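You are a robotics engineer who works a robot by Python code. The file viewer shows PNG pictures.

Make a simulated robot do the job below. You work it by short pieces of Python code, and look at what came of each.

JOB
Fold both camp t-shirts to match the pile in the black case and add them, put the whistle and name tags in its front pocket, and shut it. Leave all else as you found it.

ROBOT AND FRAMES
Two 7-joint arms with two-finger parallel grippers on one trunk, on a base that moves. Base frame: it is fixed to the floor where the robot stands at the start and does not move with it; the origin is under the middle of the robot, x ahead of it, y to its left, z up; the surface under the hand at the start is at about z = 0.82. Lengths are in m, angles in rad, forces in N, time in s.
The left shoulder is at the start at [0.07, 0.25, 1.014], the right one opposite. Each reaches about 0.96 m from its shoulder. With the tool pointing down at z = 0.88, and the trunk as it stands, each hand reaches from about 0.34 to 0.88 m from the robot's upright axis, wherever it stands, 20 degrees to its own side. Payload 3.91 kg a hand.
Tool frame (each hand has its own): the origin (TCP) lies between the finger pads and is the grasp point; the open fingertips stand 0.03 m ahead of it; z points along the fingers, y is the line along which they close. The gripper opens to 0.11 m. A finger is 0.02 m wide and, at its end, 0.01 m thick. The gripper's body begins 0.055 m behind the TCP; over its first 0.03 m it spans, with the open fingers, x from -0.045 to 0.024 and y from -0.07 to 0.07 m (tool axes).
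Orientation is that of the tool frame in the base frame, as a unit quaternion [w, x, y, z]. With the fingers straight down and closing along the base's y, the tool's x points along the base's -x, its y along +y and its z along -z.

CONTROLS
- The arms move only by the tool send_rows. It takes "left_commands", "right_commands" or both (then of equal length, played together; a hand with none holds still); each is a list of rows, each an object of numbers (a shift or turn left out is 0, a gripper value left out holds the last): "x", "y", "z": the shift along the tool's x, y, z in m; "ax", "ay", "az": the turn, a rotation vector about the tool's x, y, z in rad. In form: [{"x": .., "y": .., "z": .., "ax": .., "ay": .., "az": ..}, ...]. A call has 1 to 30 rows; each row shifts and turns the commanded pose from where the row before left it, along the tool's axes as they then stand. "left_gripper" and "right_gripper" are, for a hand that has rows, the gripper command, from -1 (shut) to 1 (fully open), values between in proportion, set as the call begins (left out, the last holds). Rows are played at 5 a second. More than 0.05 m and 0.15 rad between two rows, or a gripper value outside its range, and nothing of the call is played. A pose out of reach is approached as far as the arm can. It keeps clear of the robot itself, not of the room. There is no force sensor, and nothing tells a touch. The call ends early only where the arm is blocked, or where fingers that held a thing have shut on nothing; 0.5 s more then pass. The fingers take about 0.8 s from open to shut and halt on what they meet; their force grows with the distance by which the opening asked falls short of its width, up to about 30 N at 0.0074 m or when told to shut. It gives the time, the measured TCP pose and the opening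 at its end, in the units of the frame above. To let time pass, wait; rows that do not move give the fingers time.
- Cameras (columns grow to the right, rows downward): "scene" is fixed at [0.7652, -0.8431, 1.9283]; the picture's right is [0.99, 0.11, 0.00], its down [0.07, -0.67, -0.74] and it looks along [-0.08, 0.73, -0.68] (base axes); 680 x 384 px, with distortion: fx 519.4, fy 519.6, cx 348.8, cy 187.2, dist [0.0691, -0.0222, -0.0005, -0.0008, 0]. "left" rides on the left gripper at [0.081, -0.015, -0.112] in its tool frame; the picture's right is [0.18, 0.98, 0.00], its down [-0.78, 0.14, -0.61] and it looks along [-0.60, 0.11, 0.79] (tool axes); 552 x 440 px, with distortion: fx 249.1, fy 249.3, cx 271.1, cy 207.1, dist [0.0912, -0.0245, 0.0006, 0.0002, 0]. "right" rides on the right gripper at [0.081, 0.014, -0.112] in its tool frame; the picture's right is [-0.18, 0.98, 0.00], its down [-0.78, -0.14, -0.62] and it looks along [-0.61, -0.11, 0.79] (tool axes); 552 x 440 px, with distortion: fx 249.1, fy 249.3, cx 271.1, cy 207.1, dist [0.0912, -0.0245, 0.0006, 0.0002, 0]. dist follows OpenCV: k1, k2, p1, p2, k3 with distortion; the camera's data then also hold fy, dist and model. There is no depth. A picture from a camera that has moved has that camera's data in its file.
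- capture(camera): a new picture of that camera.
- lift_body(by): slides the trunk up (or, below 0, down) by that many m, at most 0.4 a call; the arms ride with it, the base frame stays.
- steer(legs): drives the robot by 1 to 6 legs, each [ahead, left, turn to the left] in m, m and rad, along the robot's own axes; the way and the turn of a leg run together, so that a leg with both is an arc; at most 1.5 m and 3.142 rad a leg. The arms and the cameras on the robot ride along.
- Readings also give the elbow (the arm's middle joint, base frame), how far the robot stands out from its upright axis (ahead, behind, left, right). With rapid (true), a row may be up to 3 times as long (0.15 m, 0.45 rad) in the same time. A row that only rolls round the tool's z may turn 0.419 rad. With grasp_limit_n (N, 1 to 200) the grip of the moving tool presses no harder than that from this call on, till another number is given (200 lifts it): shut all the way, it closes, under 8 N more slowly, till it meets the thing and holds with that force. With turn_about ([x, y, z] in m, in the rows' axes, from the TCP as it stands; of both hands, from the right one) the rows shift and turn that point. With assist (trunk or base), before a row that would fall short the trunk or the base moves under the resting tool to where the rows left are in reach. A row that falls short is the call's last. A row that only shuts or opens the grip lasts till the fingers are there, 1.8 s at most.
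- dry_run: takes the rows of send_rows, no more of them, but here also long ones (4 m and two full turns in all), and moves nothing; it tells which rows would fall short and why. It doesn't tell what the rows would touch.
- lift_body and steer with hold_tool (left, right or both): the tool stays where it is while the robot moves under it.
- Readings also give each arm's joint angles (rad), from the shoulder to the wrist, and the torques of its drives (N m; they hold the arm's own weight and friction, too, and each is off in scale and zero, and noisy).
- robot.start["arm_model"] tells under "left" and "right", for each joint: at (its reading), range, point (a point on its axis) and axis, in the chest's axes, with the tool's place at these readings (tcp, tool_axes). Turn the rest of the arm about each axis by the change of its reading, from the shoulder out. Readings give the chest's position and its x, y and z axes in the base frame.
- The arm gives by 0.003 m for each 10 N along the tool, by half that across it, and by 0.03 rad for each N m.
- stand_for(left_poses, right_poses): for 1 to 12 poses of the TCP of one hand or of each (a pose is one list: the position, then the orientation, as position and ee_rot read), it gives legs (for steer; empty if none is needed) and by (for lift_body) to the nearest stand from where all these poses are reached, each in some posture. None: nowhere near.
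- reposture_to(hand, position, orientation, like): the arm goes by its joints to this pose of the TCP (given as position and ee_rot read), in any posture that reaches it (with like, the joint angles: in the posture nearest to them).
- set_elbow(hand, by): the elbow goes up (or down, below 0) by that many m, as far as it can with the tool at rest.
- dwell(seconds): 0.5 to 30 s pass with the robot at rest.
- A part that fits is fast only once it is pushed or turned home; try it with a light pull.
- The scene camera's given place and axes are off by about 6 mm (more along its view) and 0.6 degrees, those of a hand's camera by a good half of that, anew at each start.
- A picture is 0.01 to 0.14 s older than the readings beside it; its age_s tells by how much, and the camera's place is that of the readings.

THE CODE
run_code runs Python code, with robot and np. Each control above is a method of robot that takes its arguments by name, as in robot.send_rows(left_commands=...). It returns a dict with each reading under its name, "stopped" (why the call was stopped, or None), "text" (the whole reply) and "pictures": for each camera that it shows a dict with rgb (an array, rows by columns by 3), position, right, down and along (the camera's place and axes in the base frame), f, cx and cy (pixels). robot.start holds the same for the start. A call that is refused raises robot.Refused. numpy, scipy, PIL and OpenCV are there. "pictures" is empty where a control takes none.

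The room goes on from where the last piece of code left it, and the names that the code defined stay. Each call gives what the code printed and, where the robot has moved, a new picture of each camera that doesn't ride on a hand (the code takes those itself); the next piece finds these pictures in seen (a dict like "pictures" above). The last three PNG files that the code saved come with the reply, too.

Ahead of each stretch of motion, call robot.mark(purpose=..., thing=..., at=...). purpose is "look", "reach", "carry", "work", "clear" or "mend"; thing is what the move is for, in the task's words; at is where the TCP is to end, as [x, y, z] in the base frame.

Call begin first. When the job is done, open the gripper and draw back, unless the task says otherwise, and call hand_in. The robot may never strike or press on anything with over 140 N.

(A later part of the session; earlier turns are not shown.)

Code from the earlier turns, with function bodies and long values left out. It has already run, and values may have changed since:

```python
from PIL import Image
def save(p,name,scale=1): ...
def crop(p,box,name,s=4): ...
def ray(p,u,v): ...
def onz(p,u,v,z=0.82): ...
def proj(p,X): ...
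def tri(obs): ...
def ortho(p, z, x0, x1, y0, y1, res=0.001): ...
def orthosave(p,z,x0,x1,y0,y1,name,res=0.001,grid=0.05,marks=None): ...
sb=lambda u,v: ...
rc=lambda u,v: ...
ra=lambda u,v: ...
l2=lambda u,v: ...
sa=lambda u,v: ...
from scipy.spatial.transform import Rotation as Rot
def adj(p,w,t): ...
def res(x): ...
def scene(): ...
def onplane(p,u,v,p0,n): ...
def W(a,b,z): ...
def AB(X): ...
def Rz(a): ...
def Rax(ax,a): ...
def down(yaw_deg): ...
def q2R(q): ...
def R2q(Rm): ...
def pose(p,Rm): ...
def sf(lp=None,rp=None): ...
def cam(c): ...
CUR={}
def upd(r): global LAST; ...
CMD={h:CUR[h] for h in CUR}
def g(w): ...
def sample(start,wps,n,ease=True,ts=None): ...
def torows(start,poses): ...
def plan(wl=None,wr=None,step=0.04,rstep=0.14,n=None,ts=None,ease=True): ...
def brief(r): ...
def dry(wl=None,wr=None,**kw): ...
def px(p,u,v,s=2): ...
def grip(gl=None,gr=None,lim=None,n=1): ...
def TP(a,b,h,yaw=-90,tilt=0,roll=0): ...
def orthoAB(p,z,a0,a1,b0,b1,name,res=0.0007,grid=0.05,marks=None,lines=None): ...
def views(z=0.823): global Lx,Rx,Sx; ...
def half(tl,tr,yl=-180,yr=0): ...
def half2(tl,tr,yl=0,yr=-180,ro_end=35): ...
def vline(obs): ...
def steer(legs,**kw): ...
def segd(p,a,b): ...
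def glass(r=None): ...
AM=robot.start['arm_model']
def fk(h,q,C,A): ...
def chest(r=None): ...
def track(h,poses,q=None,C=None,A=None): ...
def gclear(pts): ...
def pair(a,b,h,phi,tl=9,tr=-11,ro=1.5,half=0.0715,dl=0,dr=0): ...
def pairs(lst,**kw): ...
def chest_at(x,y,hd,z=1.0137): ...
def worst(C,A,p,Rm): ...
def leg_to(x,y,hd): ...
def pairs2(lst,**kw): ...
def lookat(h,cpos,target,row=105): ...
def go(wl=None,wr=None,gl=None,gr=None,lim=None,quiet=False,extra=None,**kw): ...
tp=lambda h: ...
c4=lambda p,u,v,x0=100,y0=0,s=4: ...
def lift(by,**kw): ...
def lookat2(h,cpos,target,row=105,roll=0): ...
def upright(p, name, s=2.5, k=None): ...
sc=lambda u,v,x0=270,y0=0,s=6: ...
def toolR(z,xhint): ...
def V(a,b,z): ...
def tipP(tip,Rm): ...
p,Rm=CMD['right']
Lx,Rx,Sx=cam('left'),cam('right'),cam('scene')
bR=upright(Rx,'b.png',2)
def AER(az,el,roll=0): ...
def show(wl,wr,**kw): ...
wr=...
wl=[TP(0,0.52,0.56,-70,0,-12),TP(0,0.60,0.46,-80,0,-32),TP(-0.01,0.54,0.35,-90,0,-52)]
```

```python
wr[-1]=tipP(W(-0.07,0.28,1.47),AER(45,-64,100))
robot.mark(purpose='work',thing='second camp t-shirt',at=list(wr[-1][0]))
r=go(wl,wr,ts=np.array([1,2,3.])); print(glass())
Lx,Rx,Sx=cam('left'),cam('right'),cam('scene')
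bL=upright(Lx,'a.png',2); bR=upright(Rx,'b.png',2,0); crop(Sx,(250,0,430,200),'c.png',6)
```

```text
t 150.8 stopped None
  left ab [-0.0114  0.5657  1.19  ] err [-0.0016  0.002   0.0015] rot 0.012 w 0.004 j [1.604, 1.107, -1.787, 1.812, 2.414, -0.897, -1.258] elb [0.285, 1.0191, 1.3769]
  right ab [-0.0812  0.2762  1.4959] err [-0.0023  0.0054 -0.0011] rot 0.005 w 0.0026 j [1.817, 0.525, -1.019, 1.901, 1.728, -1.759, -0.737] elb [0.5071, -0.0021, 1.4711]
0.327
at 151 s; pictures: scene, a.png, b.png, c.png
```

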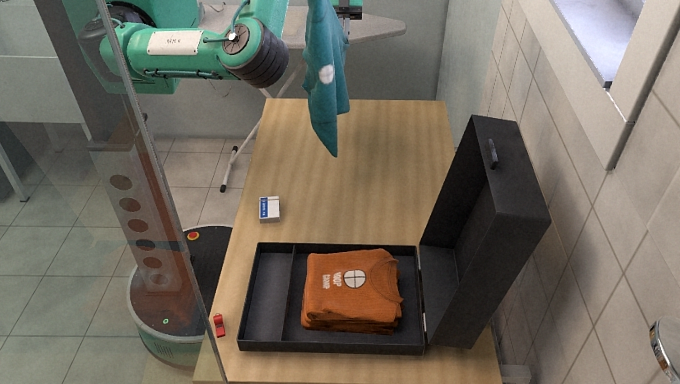

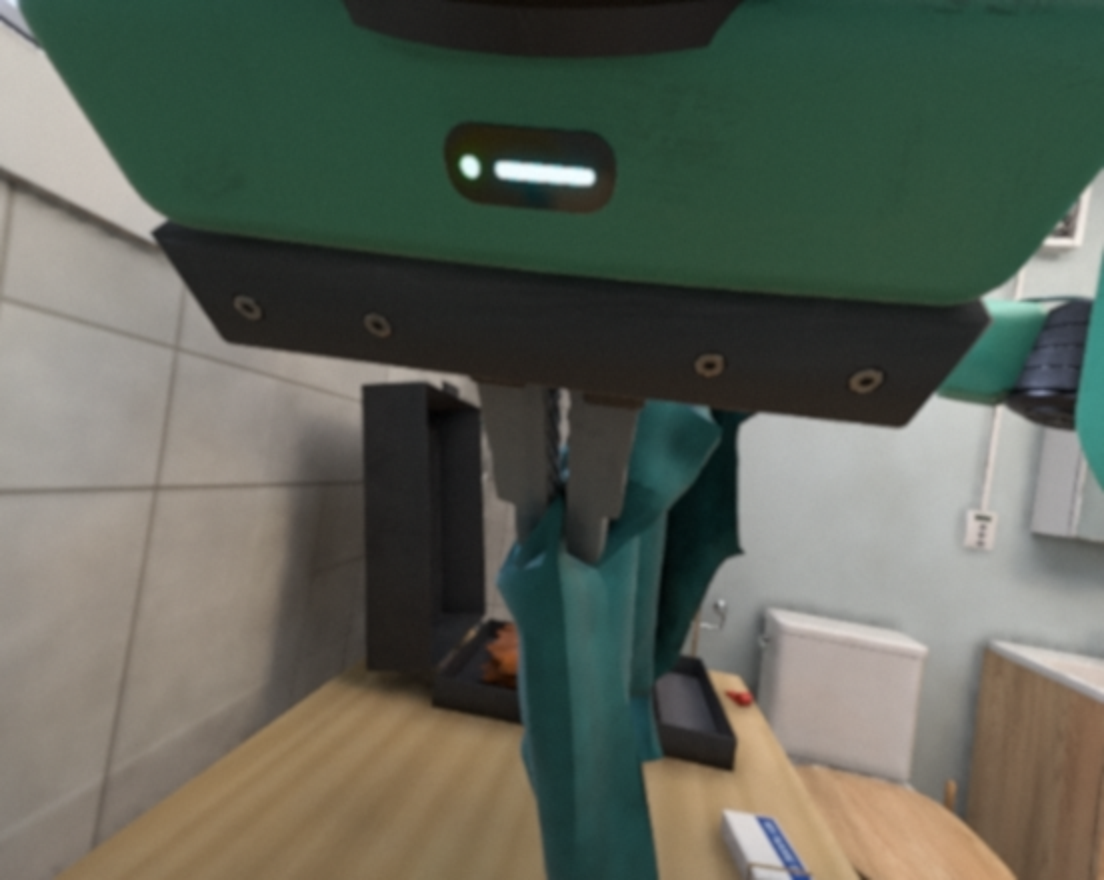

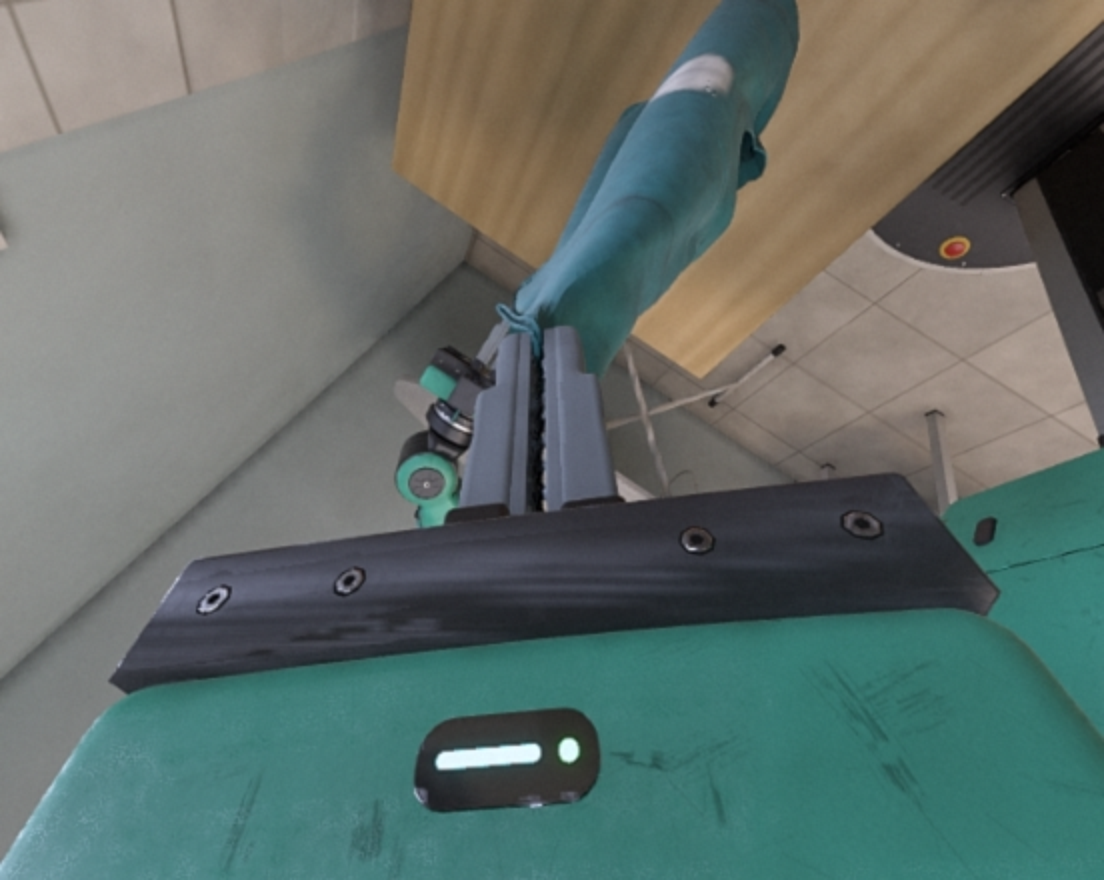

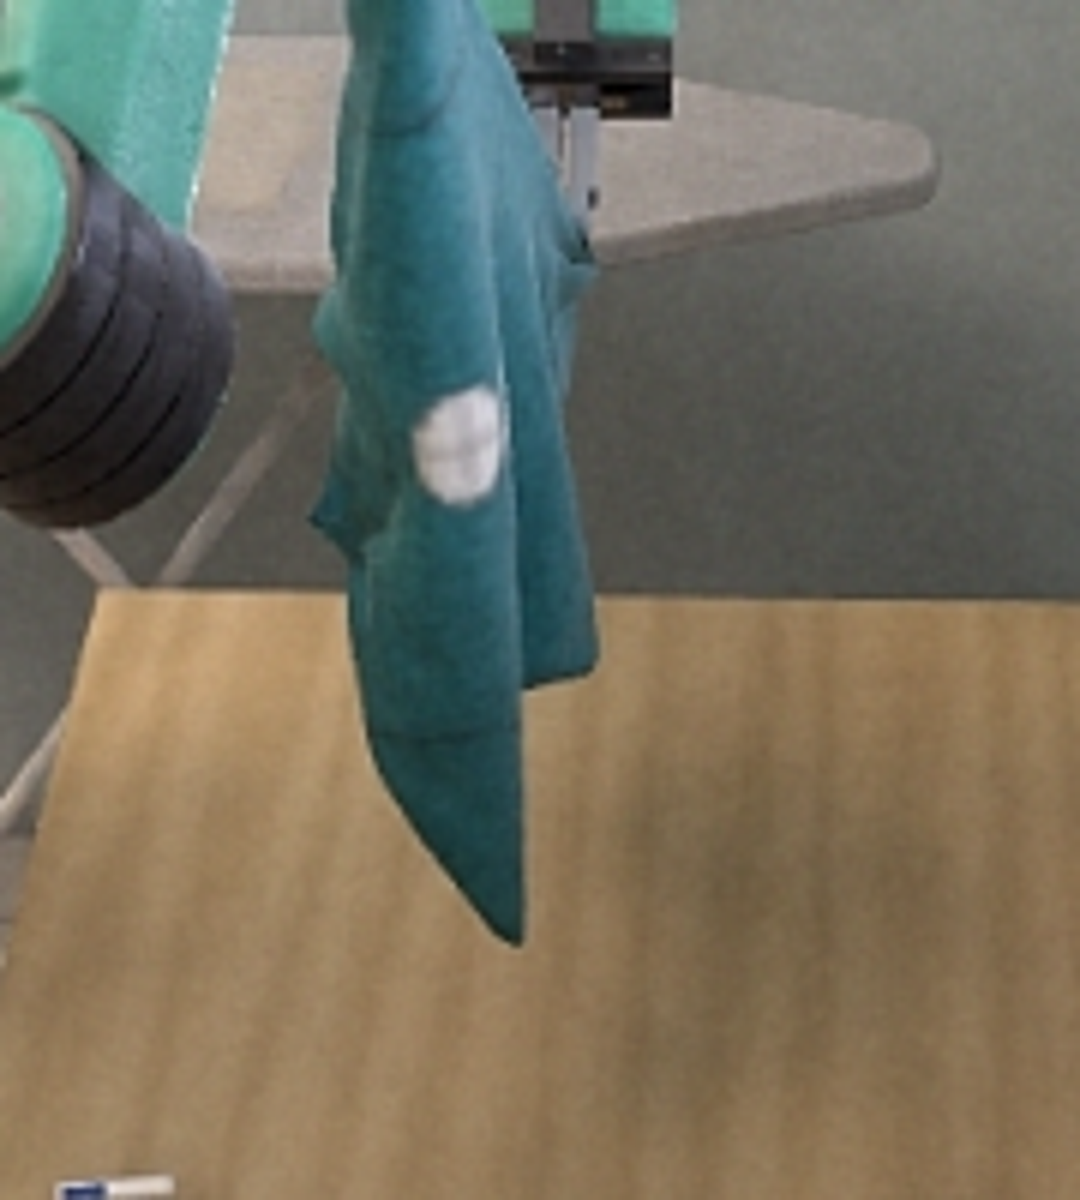

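```python
Sx=cam('scene'); Lx=cam('left'); Rx=cam('right')
save(Sx,'a.png') if False else None
print(CUR)
```

```text
{'left': (array([0.6082, 0.6721, 1.19  ]), array([[-0.0471,  0.9966,  0.0674],
       [ 0.6056,  0.0821, -0.7915],
       [-0.7944,  0.0035, -0.6074]])), 'right': (array([0.5614, 0.378 , 1.4959]), array([[ 0.6516, -0.7036,  0.2836],
       [-0.7548, -0.5643,  0.3344],
       [-0.0752, -0.4319, -0.8988]]))}
at 153 s; pictures: none, as the robot has not moved
```

```python
Image.fromarray(Sx['rgb']).resize((1360,768),Image.BICUBIC).save('c.png')
save(Lx,'a.png',2); save(Rx,'b.png',2)
print(LAST['text'])
```

```text
t: 150.8
left_position: [0.6082, 0.6721, 1.19]
left_ee_rot: [0.327, 0.608, 0.659, -0.299]
left_gripper_width: 0.004
left_joint angles: [1.604, 1.107, -1.787, 1.812, 2.414, -0.897, -1.258]
left_joint torques: [14.86, 1.72, 8.07, -2.14, -0.65, -0.07, -0.12]
left_elbow: [0.285, 1.0191, 1.3769]
right_position: [0.5614, 0.378, 1.4959]
right_ee_rot: [-0.217, 0.882, -0.413, 0.059]
right_gripper_width: 0.0026
right_joint angles: [1.817, 0.525, -1.019, 1.901, 1.728, -1.759, -0.737]
right_joint torques: [21.69, 1.35, 10.39, -4.6, -0.61, -0.11, 0.01]
right_elbow: [0.5071, -0.0021, 1.4711]
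left joints allow a turn about the tool's z of: [1.92, -4.538]
right joints allow a turn about the tool's z of: [3.84, -2.269]
trunk travel left (down, up): [-0.81, 0.13]
robot x, y, heading: [0.0618, 0.4064, 0.078]
stands out: [0.62, 0.29, 0.68, 0.52]
chest position: [0.0696, 0.404, 1.3747]
chest axes: [[0.9972, 0.0747, -0.0041], [-0.0747, 0.9972, -0.0012], [0.004, 0.0015, 1.0]]
at 153 s; pictures: c.png, a.png, b.png
```

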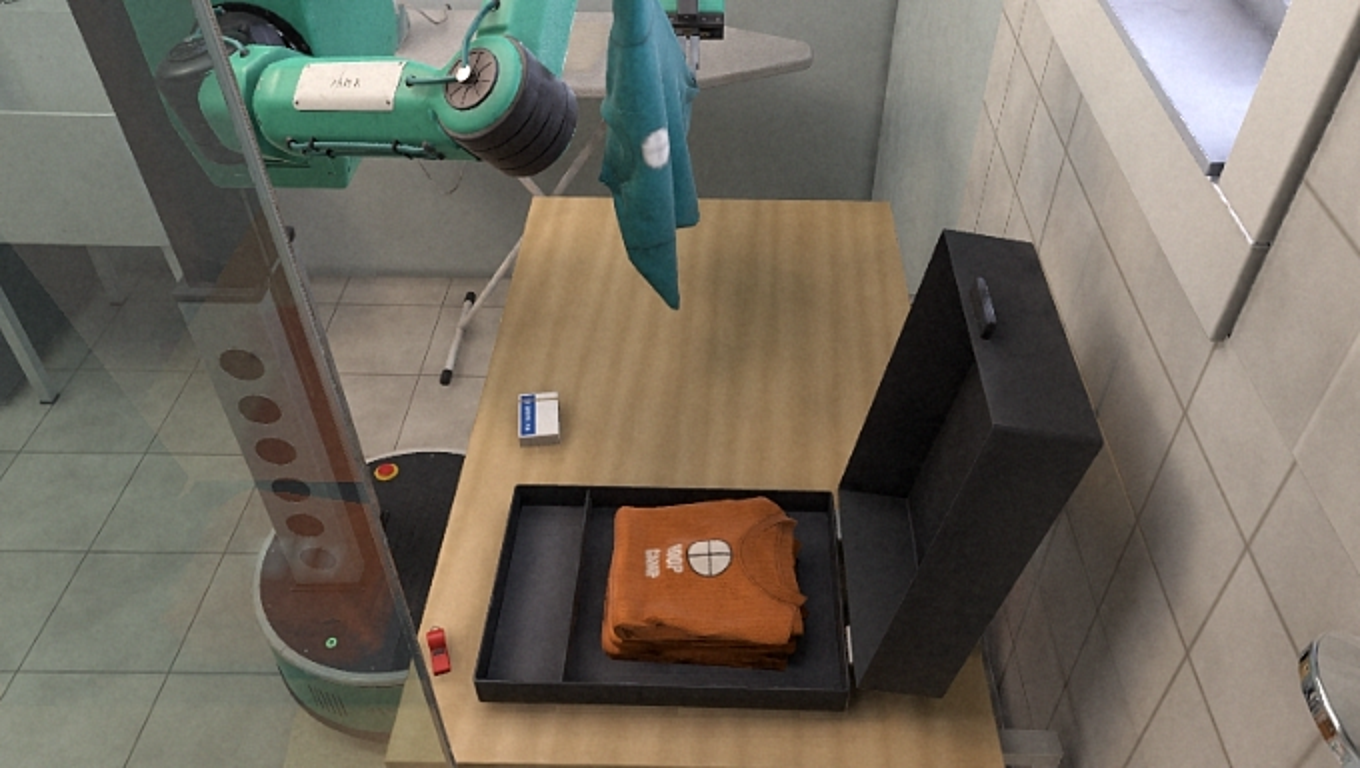

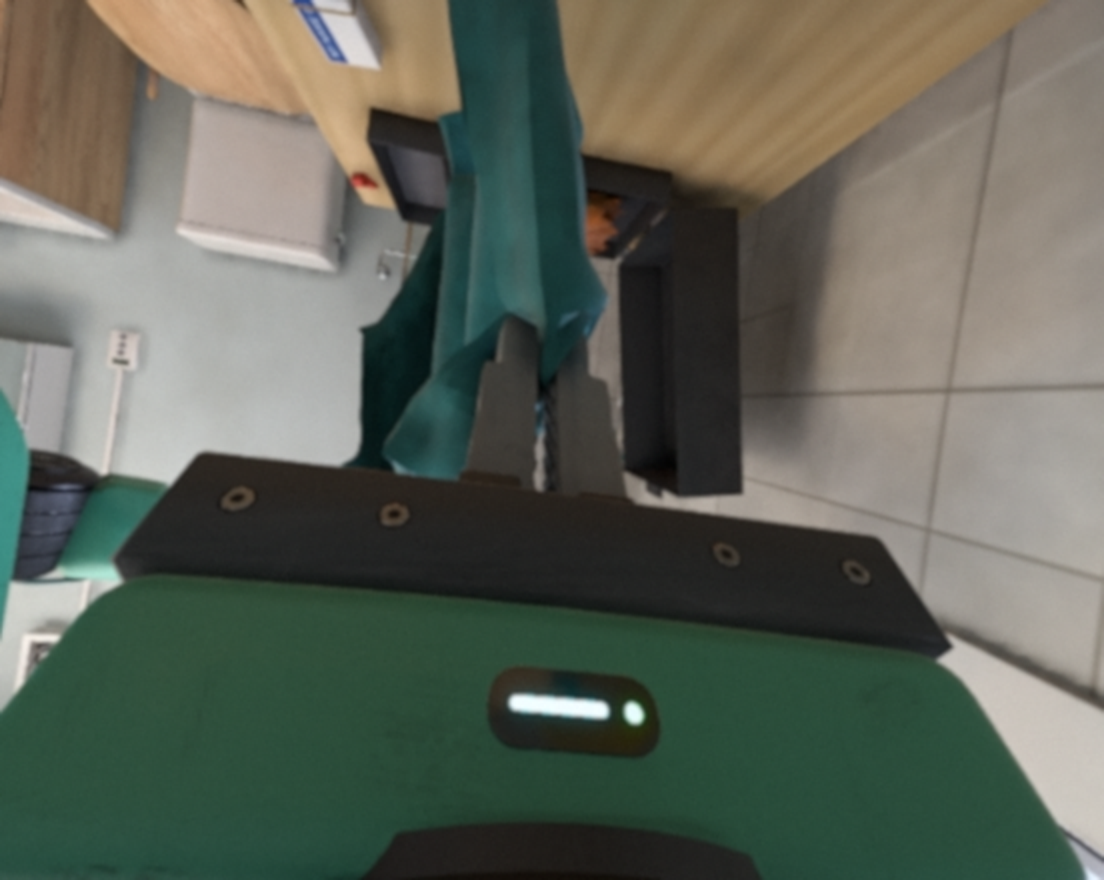

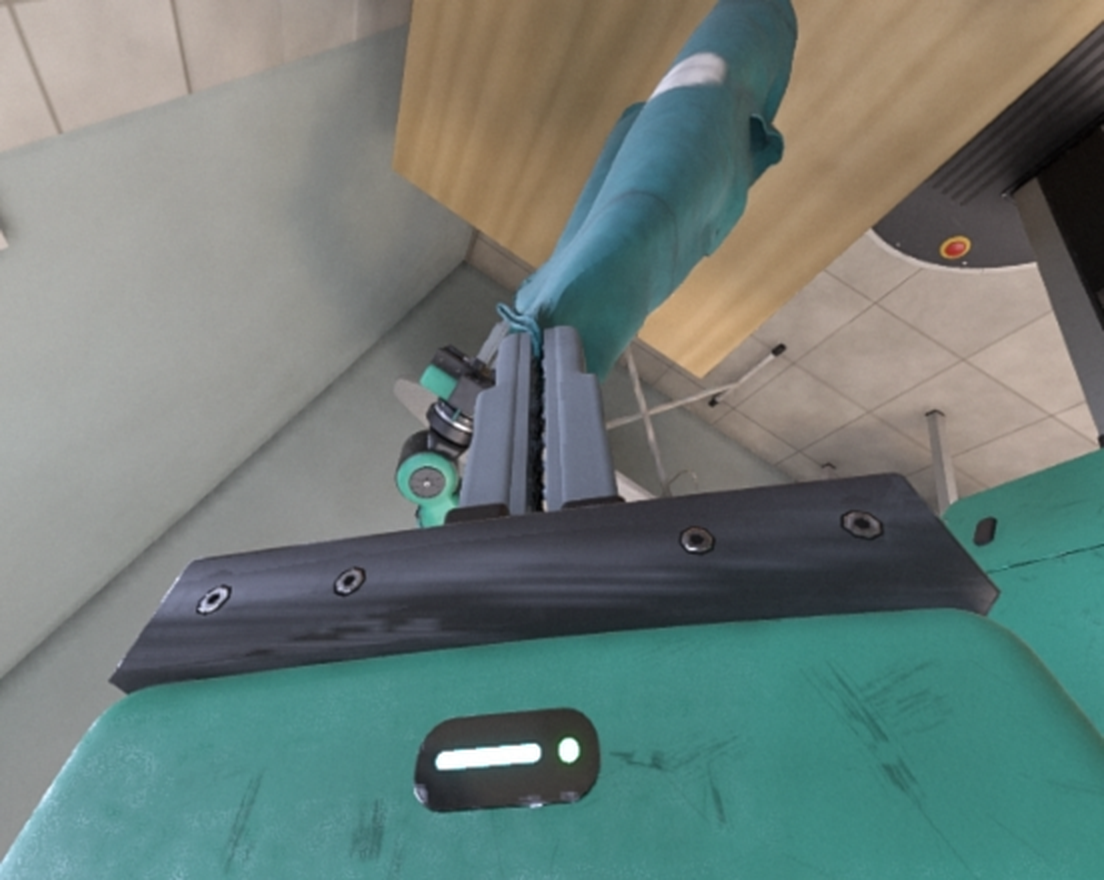

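```python
tipR=CUR['right'][0]+0.03*CUR['right'][1][:,2]; print(AB(tipR))
pr=tipP(W(-0.05,0.30,1.54),AER(45,-66,100))
Rl=AER(-55,-25,180); G=W(-0.05,0.30,0.98)
pl=(G-0.22*Rl[:,2],Rl)
mid=(CMD['left'][0]+V(-0.06,0.035,-0.0),AER(-75,-33,180))
show([mid,pl],[pr])
show([pl,(G,Rl)],None)
```

```text
[-0.0719  0.2856  1.4689]
  left [ 1.6   1.36 -1.84  2.08  2.33 -0.63 -1.1 ] elb [0.19 1.05 1.37] res 0.000
  left [ 1.61  1.36 -2.15  2.34  1.31 -0.1  -0.14] elb [0.19 1.05 1.37] res 0.000
  left [ 0.65  1.14 -1.38  2.38  0.04 -0.39  0.89] elb [0.21 1.02 1.23] res 0.000
  right [ 1.85  0.5  -1.02  1.81  1.74 -1.79 -0.77] elb [0.51 0.01 1.49] res 0.000
  right [ 1.91  0.44 -1.02  1.7   1.76 -1.83 -0.81] elb [0.51 0.03 1.51] res 0.000
  right [ 1.93  0.41 -1.02  1.64  1.77 -1.85 -0.83] elb [0.51 0.04 1.52] res 0.000
  glass 0.328
11 rows: every row is in reach
  left [ 1.82  1.09 -2.52  2.34  2.29  0.22 -1.1 ] elb [0.29 1.02 1.41] res 0.000
  left [ 1.49  0.66 -2.42  2.23  2.44  0.77 -1.12] elb [0.42 0.92 1.33] res 0.000
  left [ 1.4   0.38 -2.29  1.85  2.54  0.66 -1.02] elb [0.47 0.82 1.3 ] res 0.000
13 rows: every row is in reach
at 153 s; pictures: scene
```

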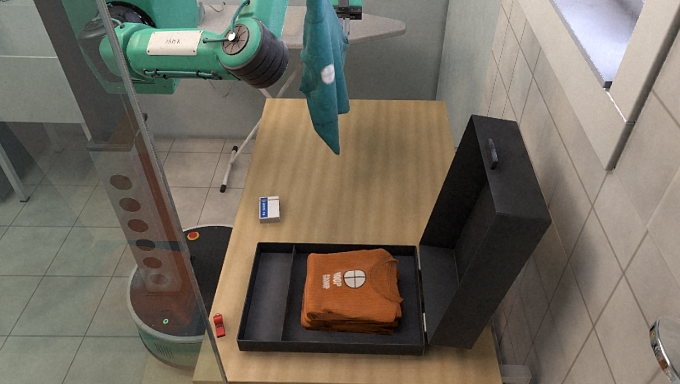

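```python
p0,R0=CMD['left']
pl0=(p0-0.05*R0[:,2]+V(-0.04,0.02,-0.01),AER(-78,-35,180))
robot.mark(purpose='clear',thing='teal camp t-shirt (hem)',at=pl0[0].tolist())
r=go([pl0],[pr],gl=0.06,n=8)
Sx=cam('scene'); Lx=cam('left'); Rx=cam('right')
crop(Sx,(270,0,400,190),'c.png',6); bl=upright(Lx,'a.png',2); save(Rx,'b.png',2)
```

```text
t 156.2 stopped None
  left ab [-0.0515  0.6241  1.2091] err [-0.0016  0.0009 -0.0002] rot 0.006 w 0.0594 j [1.639, 1.346, -1.796, 1.969, 2.386, -0.815, -1.154] elb [0.1939, 1.049, 1.3772]
  right ab [-0.0606  0.2935  1.5682] err [-0.0021  0.0019  0.0008] rot 0.002 w 0.0026 j [2.021, 0.447, -1.136, 1.646, 1.845, -1.768, -0.84] elb [0.4908, 0.0259, 1.5431]
at 156 s; pictures: scene, c.png, a.png, b.png
```

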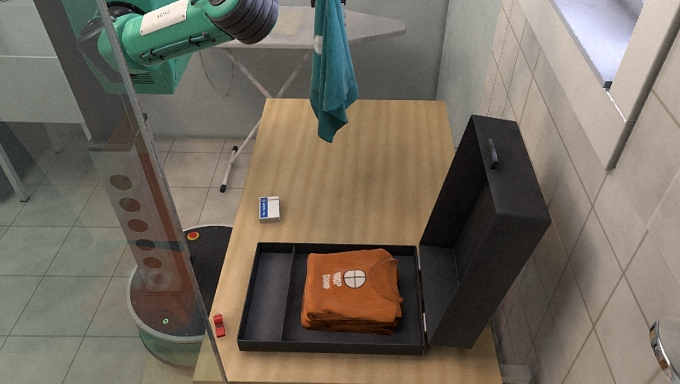

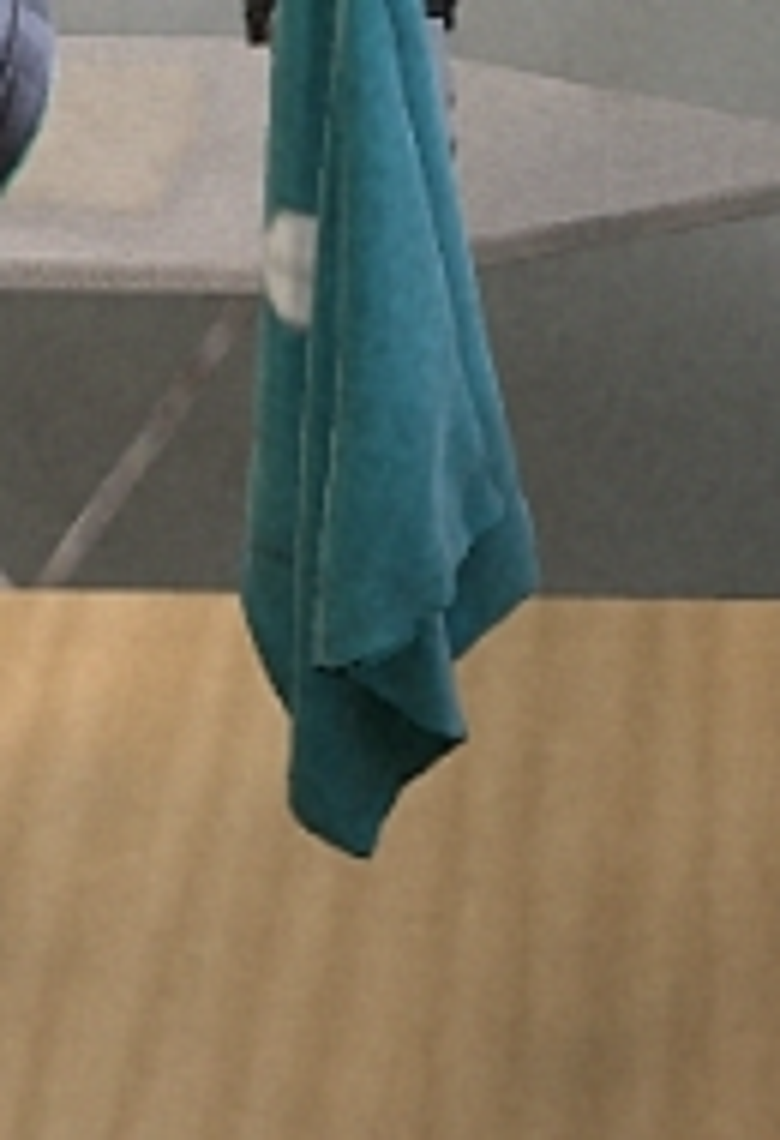

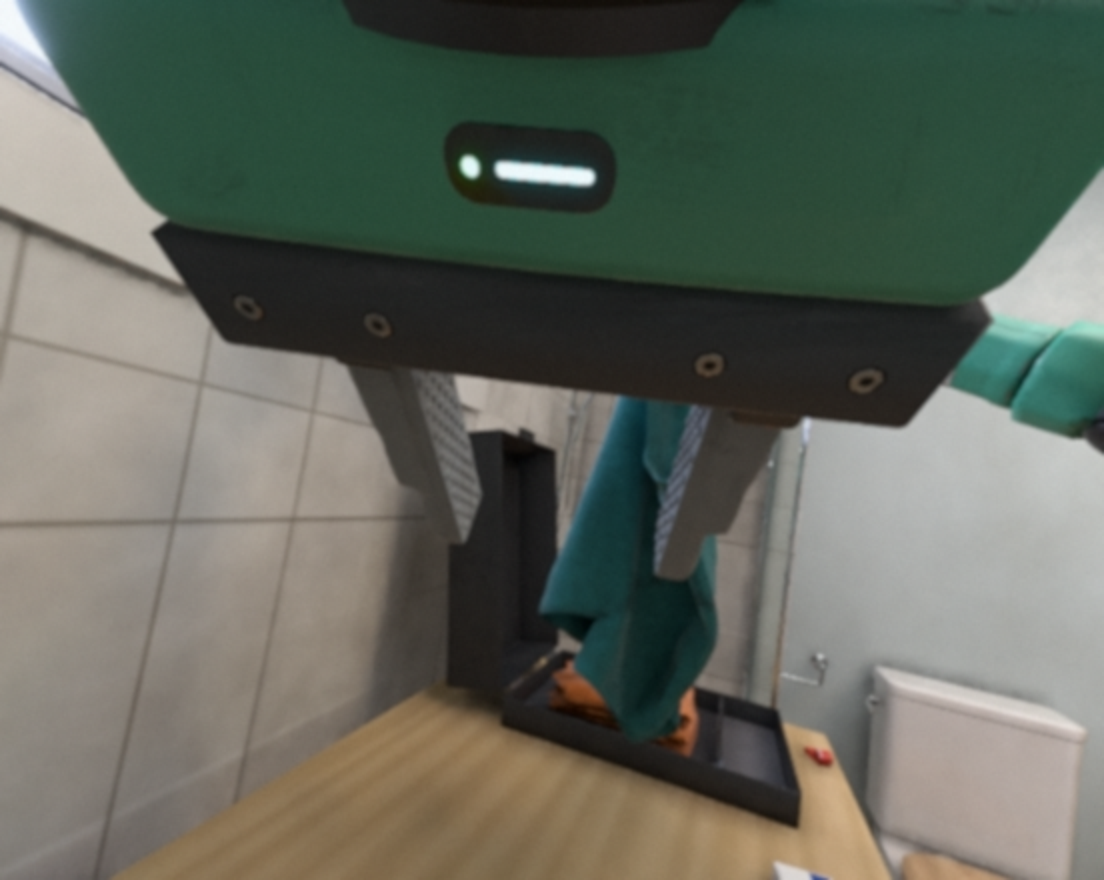

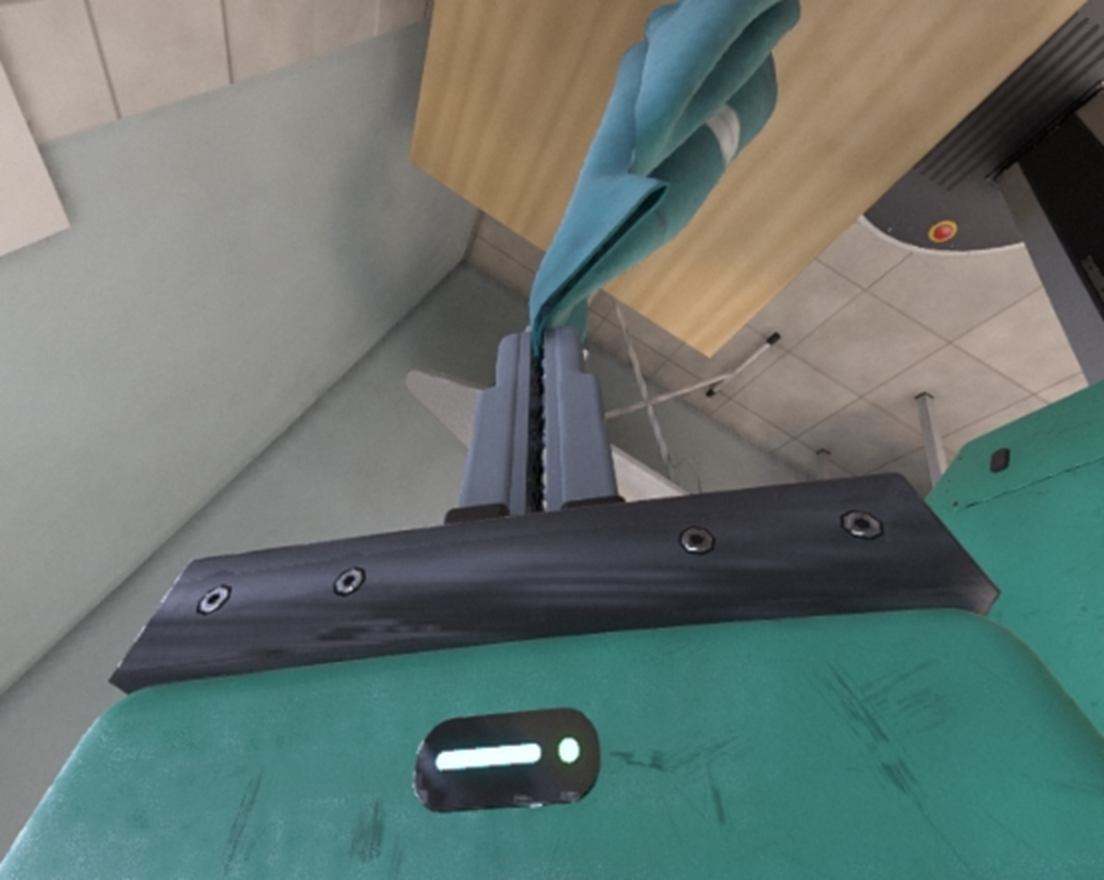

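```python
Sx=cam('scene'); Lx=cam('left'); Rx=cam('right')
crop(Sx,(270,0,400,190),'c.png',6)
def upcrop(p,box,name,s=6,k=2,gam=0.7):
    A=np.rot90(p['rgb'],k).astype(float)/255; A=(A**gam*255).astype(np.uint8)
    im=Image.fromarray(A).crop(box); im.resize((int(im.width*s),int(im.height*s)),Image.BICUBIC).save(name)
    H,Wd=p['rgb'].shape[:2]
    def back(u,v):
        u=box[0]+(u+.5)/s-.5; v=box[1]+(v+.5)/s-.5
        return (p,)+[(u,v),(Wd-1-v,u),(Wd-1-u,H-1-v),(v,H-1-u)][k]
    return back
bl=upcrop(Lx,(240,190,400,390),'a.png')
crop(Rx,(250,0,420,190),'b.png',6)
```

```text
at 160 s; pictures: c.png, a.png, b.png
```

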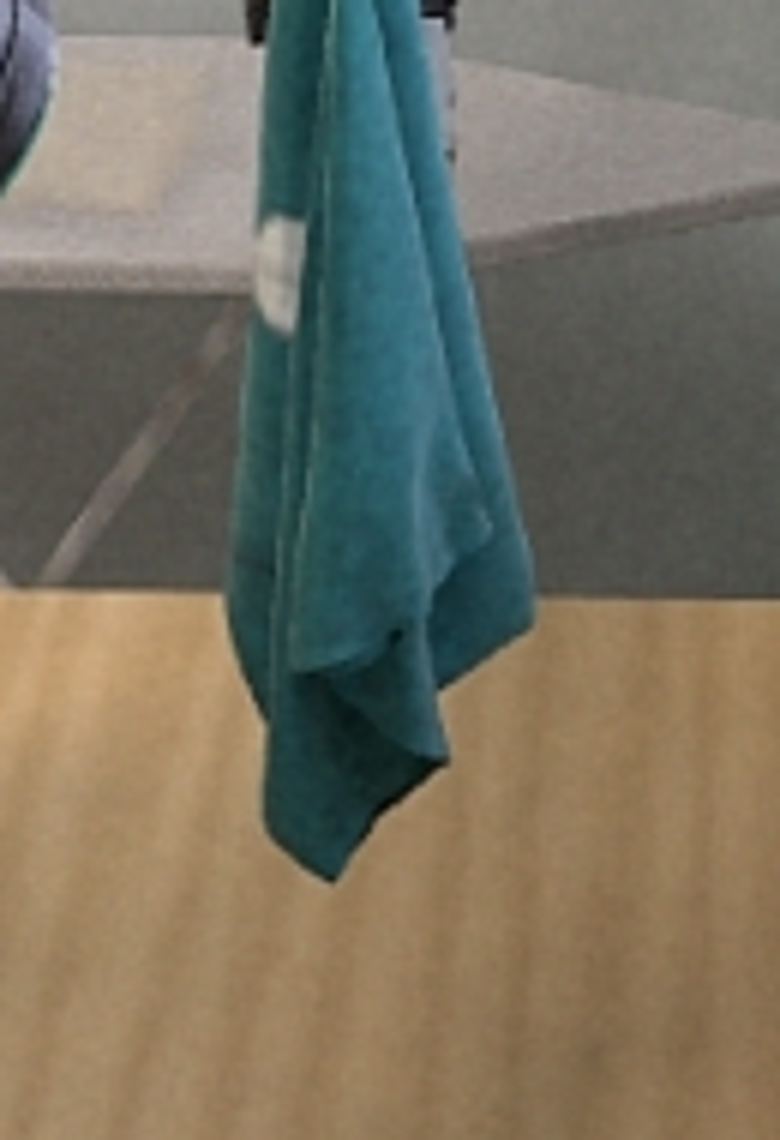

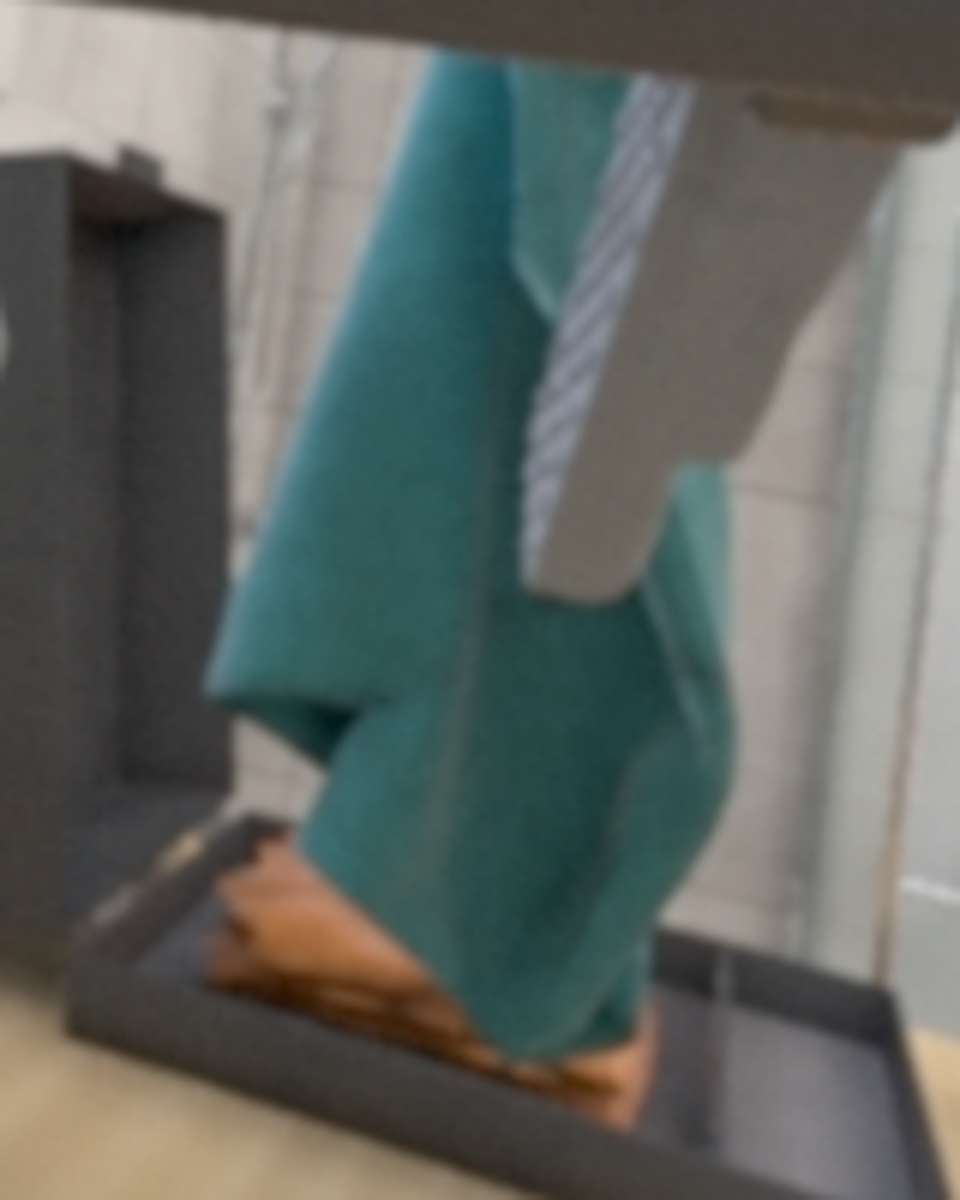

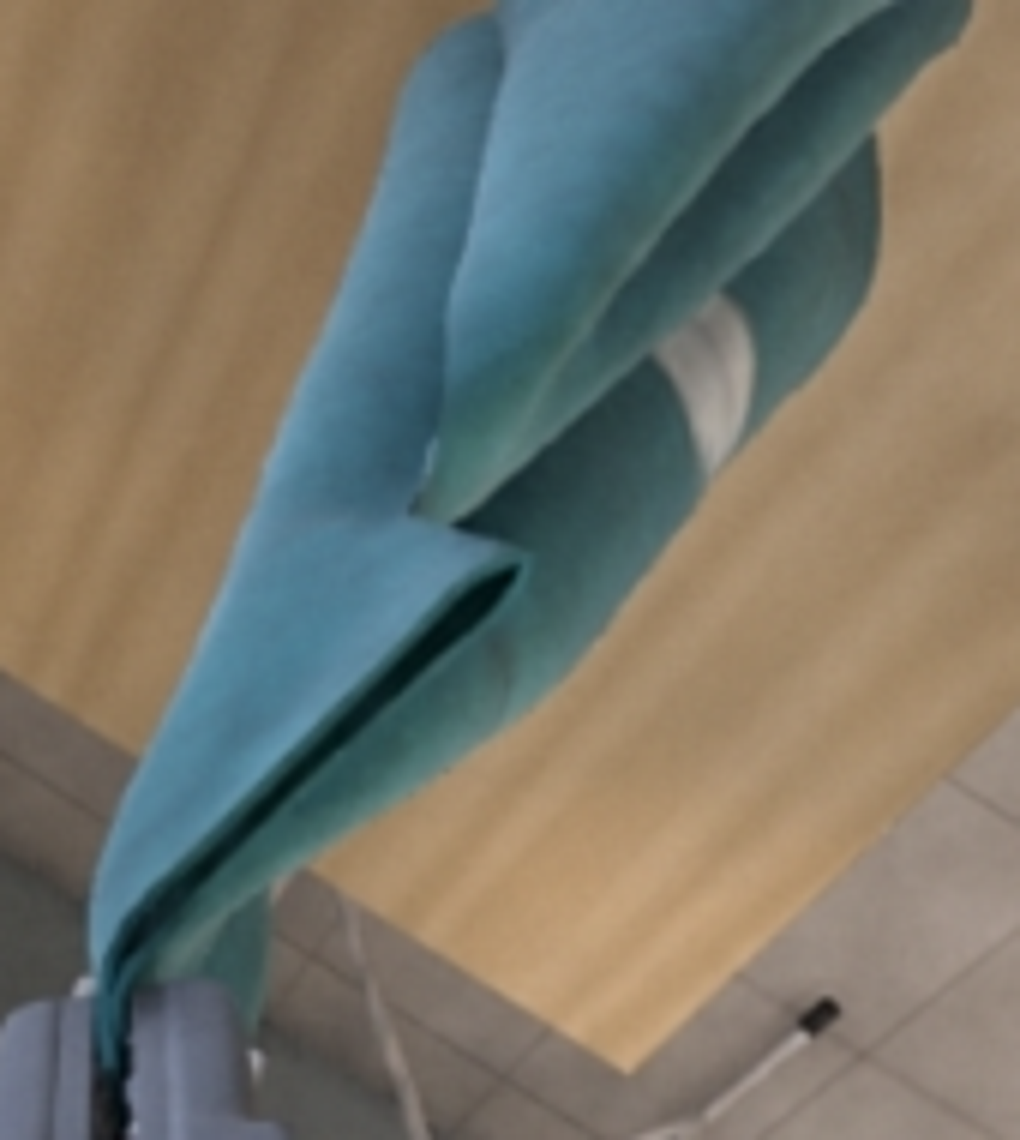

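```python
for nm,l,s in (('hemcorner',(635,1025),(335,883)),('sleeve tip?',(520,1060),(340,775)),('fold +a',(207,690),(535,620)),('shoulder',(735,770),(226,600)),('mid',(297,845),(440,690))):
    X,res=tri([bl(*l),sc(*s)]); print(nm,AB(X),res)
o,d=ray(*bl(520,1060))
for t in np.arange(0.28,0.5,0.03):
    X=o+t*d; uv=proj(Sx,X); print(round(t,2),AB(X),((np.array(uv)-[270,0])*6).round())
print(robot.start['arm_model']['left'].keys() if isinstance(robot.start['arm_model']['left'],dict) else robot.start['arm_model']['left'])
```

```text
hemcorner [-0.0783  0.2311  1.0027] [0.0139, 0.0139]
sleeve tip? [-0.0645  0.3032  1.0134] [0.0013, 0.0013]
fold +a [0.0336 0.3224 1.0953] [0.0049, 0.0049]
shoulder [-0.114   0.3113  1.1075] [0.0042, 0.0042]
mid [-0.0058  0.3188  1.0574] [0.0112, 0.0112]
0.28 [-0.0765  0.5     1.0971] [[334. 417.]]
0.31 [-0.0746  0.4724  1.0854] [[335. 465.]]
0.34 [-0.0728  0.4449  1.0737] [[337. 513.]]
0.37 [-0.0709  0.4173  1.0619] [[338. 562.]]
0.4 [-0.0691  0.3898  1.0502] [[339. 612.]]
0.43 [-0.0672  0.3622  1.0385] [[340. 662.]]
0.46 [-0.0653  0.3347  1.0267] [[341. 713.]]
0.49 [-0.0635  0.3071  1.015 ] [[343. 765.]]
dict_keys(['at', 'range', 'point', 'axis', 'slides', 'tcp', 'tool_axes'])
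at 160 s; pictures: none, as the robot has not moved
```

```python
print(np.round(AM['left']['range'],2)); print(np.round(AM['right']['range'],2))
G=W(-0.07,0.315,1.03)
for az,el in ((-50,-20),(-35,-20),(-20,-20),(-35,-35)):
    Rl=AER(az,el,180)
    for d in (0.15,0.0):
        p=G-d*Rl[:,2]
        for q0 in ([1.4,0.38,-2.29,1.85,2.54,0.66,-1.02],[0.65,1.14,-1.38,2.38,0.04,-0.39,0.89]):
            o=track('left',[(p,Rl)]*4,q=q0)[-1]
            print(az,el,d,o[0].round(2),o[1][3].round(2),o[1][5].round(2),'%.3f'%o[2])
```

```text
[[-1.15  2.97]
 [-0.4   2.57]
 [-2.57  2.57]
 [ 0.03  2.51]
 [-2.86  2.86]
 [-2.01  2.01]
 [-3.    3.  ]]
[[-1.15  2.97]
 [-0.4   2.57]
 [-2.57  2.57]
 [ 0.03  2.51]
 [-2.86  2.86]
 [-2.01  2.01]
 [-3.    3.  ]]
-50 -20 0.15 [ 1.54  0.78 -2.44  2.38  2.41  0.88 -1.14] [0.39 0.95 1.35] [0.35 0.65 1.15] 0.000
-50 -20 0.15 [ 0.51  0.99 -1.26  2.38 -0.14 -0.54  0.98] [0.21 0.99 1.17] [0.35 0.65 1.15] 0.000
-50 -20 0.0 [ 1.44  0.45 -2.28  2.02  2.57  0.84 -1.06] [0.47 0.84 1.31] [0.44 0.54 1.09] 0.000
-50 -20 0.0 [ 0.64  0.62 -1.32  2.02 -0.07 -0.55  0.91] [0.3  0.89 1.11] [0.44 0.54 1.09] 0.000
-35 -20 0.15 [ 1.41  0.55 -2.39  2.45  2.61  1.4  -1.21] [0.44 0.88 1.3 ] [0.29 0.58 1.15] 0.000
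-35 -20 0.15 [ 0.26  0.76 -1.16  2.45 -0.39 -0.93  0.98] [0.18 0.93 1.08] [0.29 0.58 1.15] 0.000
-35 -20 0.0 [ 1.4   0.36 -2.26  2.05  2.76  1.16 -1.11] [0.48 0.81 1.3 ] [0.42 0.51 1.09] 0.000
-35 -20 0.0 [ 0.48  0.51 -1.21  2.05 -0.3  -0.83  1.  ] [0.27 0.85 1.06] [0.42 0.51 1.09] 0.000
-20 -20 0.15 [ 1.26  0.32 -2.25  2.42  2.79  1.84 -1.21] [0.47 0.79 1.24] [0.26 0.5  1.15] 0.000
-20 -20 0.15 [ 0.07  0.47 -1.14  2.42 -0.68 -1.21  0.91] [0.14 0.82 1.01] [0.26 0.5  1.15] 0.000
-20 -20 0.0 [ 1.24  0.33 -2.09  2.03  2.86  1.43 -1.23] [0.47 0.8  1.24] [0.4  0.47 1.09] 0.001
-20 -20 0.0 [ 0.35  0.37 -1.13  2.03 -0.5  -1.06  1.04] [0.25 0.79 1.02] [0.4  0.47 1.09] 0.000
-35 -35 0.15 [ 1.92  0.22 -2.55  2.51  2.86  1.28 -0.82] [0.48 0.77 1.49] [0.33 0.56 1.22] 0.088
-35 -35 0.15 [ 0.69  0.7  -1.32  2.51  0.08 -1.31  1.  ] [0.3  0.92 1.13] [0.33 0.56 1.22] 0.000
-35 -35 0.0 [ 1.71  0.15 -2.47  2.09  2.86  1.05 -0.89] [0.51 0.73 1.41] [0.43 0.5  1.14] 0.090
-35 -35 0.0 [ 0.72  0.51 -1.36  2.07  0.06 -1.07  0.98] [0.34 0.85 1.11] [0.44 0.5  1.14] 0.000
at 160 s; pictures: none, as the robot has not moved
```

```python
Rl=AER(-50,-18,180); p=G-0.16*Rl[:,2]
q1=track('left',[(p,Rl)]*4,q=[1.4,0.38,-2.29,1.85,2.54,0.66,-1.02])[-1][0]; q0=np.array(LAST['left_joint angles']); C,A=chest()
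for s in np.linspace(0,1,6): print(AB(fk('left',q0+s*(q1-q0),C,A)[0]))
def quat(Rm):
    x,y,z,w=Rot.from_matrix(Rm).as_quat(); return [float(w),float(x),float(y),float(z)]
def repost(h,pose,like=None):
    kw=dict(hand=h,position=[float(v) for v in pose[0]],orientation=quat(pose[1]))
    if like is not None: kw['like']=[float(v) for v in like]
    r=robot.reposture_to(**kw); upd(r); CMD[h]=pose if not r['stopped'] else CUR[h]; brief(r); return r
robot.mark(purpose='reach',thing='teal camp t-shirt (second sleeve cuff)',at=G.tolist())
r=repost('left',(p,Rl),q1)
Sx=cam('scene'); Lx=cam('left'); Rx=cam('right')
crop(Sx,(270,0,400,190),'c.png',6); bl0=bl; bl=upcrop(Lx,(150,190,450,440),'a.png',4)
```

```text
[-0.0545  0.6238  1.2112]
[-0.0538  0.5571  1.1697]
[-0.0692  0.5022  1.1349]
[-0.0964  0.4621  1.108 ]
[-0.1307  0.4384  1.0895]
[-0.1678  0.4316  1.0795]
t 163.6 stopped None
  left ab [-0.167   0.432   1.0799] err [0.0008 0.0005 0.0005] rot 0.002 w 0.0594 j [1.484, 0.848, -2.419, 2.393, 2.323, 0.862, -1.15] elb [0.3651, 0.967, 1.336]
  right ab [-0.0605  0.2932  1.5676] err [-0.002   0.0017  0.0002] rot 0.002 w 0.0026 j [2.021, 0.447, -1.136, 1.648, 1.843, -1.768, -0.838] elb [0.4908, 0.0259, 1.5431]
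at 164 s; pictures: scene, c.png, a.png
```

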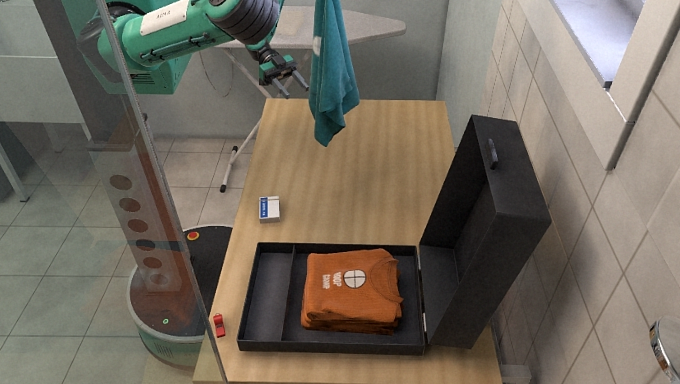

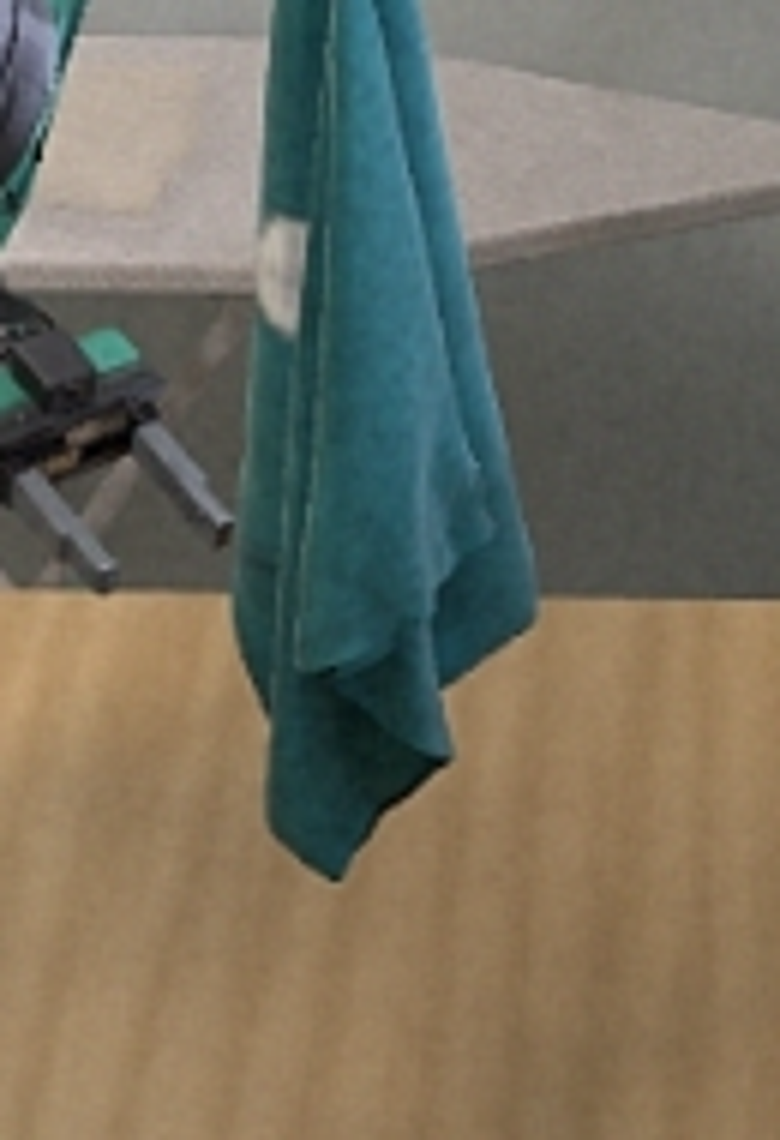

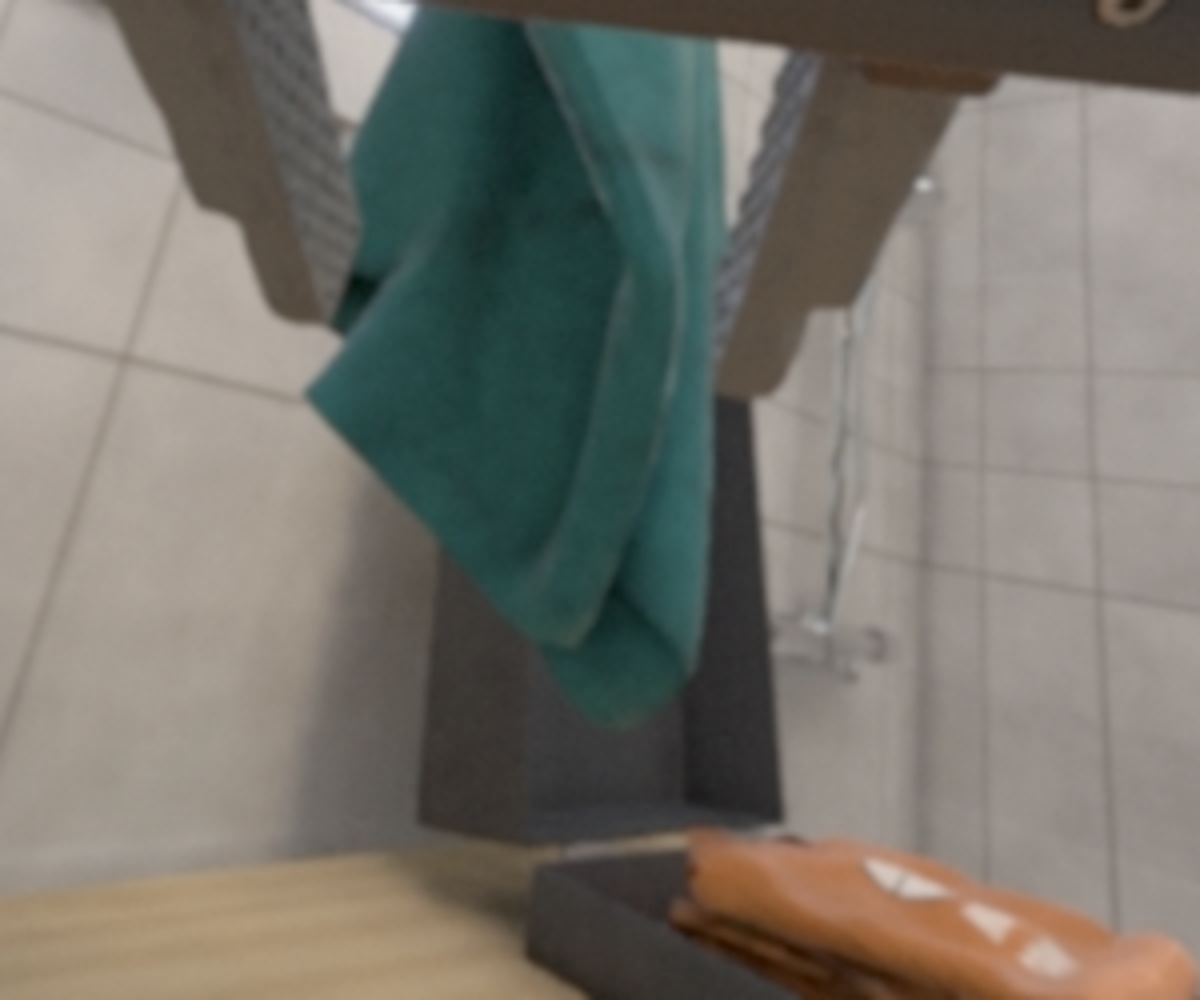

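```python
for nm,l0,l in (('cuff low',(530,1062),(560,645)),('cuff low2',(565,1050),(578,643)),('cuff armpit corner',(297,845),(308,395)),('shoulder',(712,755),(680,260)),('ridge2',(640,770),(625,275)),('ridge low',(520,1030),(530,600))):
    X,res=tri([bl0(*l0),bl(*l)]); print(nm,AB(X),res,((np.array(proj(Sx,X))-[270,0])*6).round())
X,res=tri([sc(335,883),bl(610,730)]); print('hem',AB(X),res)
X,res=tri([sc(270,830),bl(692,672)]); print('hem2',AB(X),res)
X,res=tri([sc(233,600),bl(682,270)]); print('shoulder',AB(X),res)
A=np.rot90(Lx['rgb'],2).astype(float)[190:380,210:350]; gr=A[...,1]; lo,hi=np.percentile(gr,[2,75]); Image.fromarray((np.clip((gr-lo)/(hi-lo),0,1)*255).astype(np.uint8)).resize((840,1140),Image.BICUBIC).save('a.png')
```

```text
cuff low [-0.0656  0.2924  1.0099] [0.0008, 0.0008] [[337. 791.]]
cuff low2 [-0.0739  0.2931  1.0138] [0.0016, 0.0016] [[320. 784.]]
cuff armpit corner [0.0002 0.3452 1.0658] [0.002, 0.002] [[474. 638.]]
shoulder [-0.1045  0.3114  1.1104] [0.0014, 0.0014] [[252. 594.]]
ridge2 [-0.0877  0.3149  1.1044] [0.0033, 0.0033] [[288. 602.]]
ridge low [-0.0621  0.3023  1.0205] [0.0002, 0.0002] [[345. 762.]]
hem [-0.063   0.2556  0.9869] [0.0045, 0.0045]
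hem2 [-0.0954  0.2669  1.0089] [0.0035, 0.0035]
shoulder [-0.1153  0.3215  1.1036] [0.0017, 0.0017]
at 164 s; pictures: a.png
```

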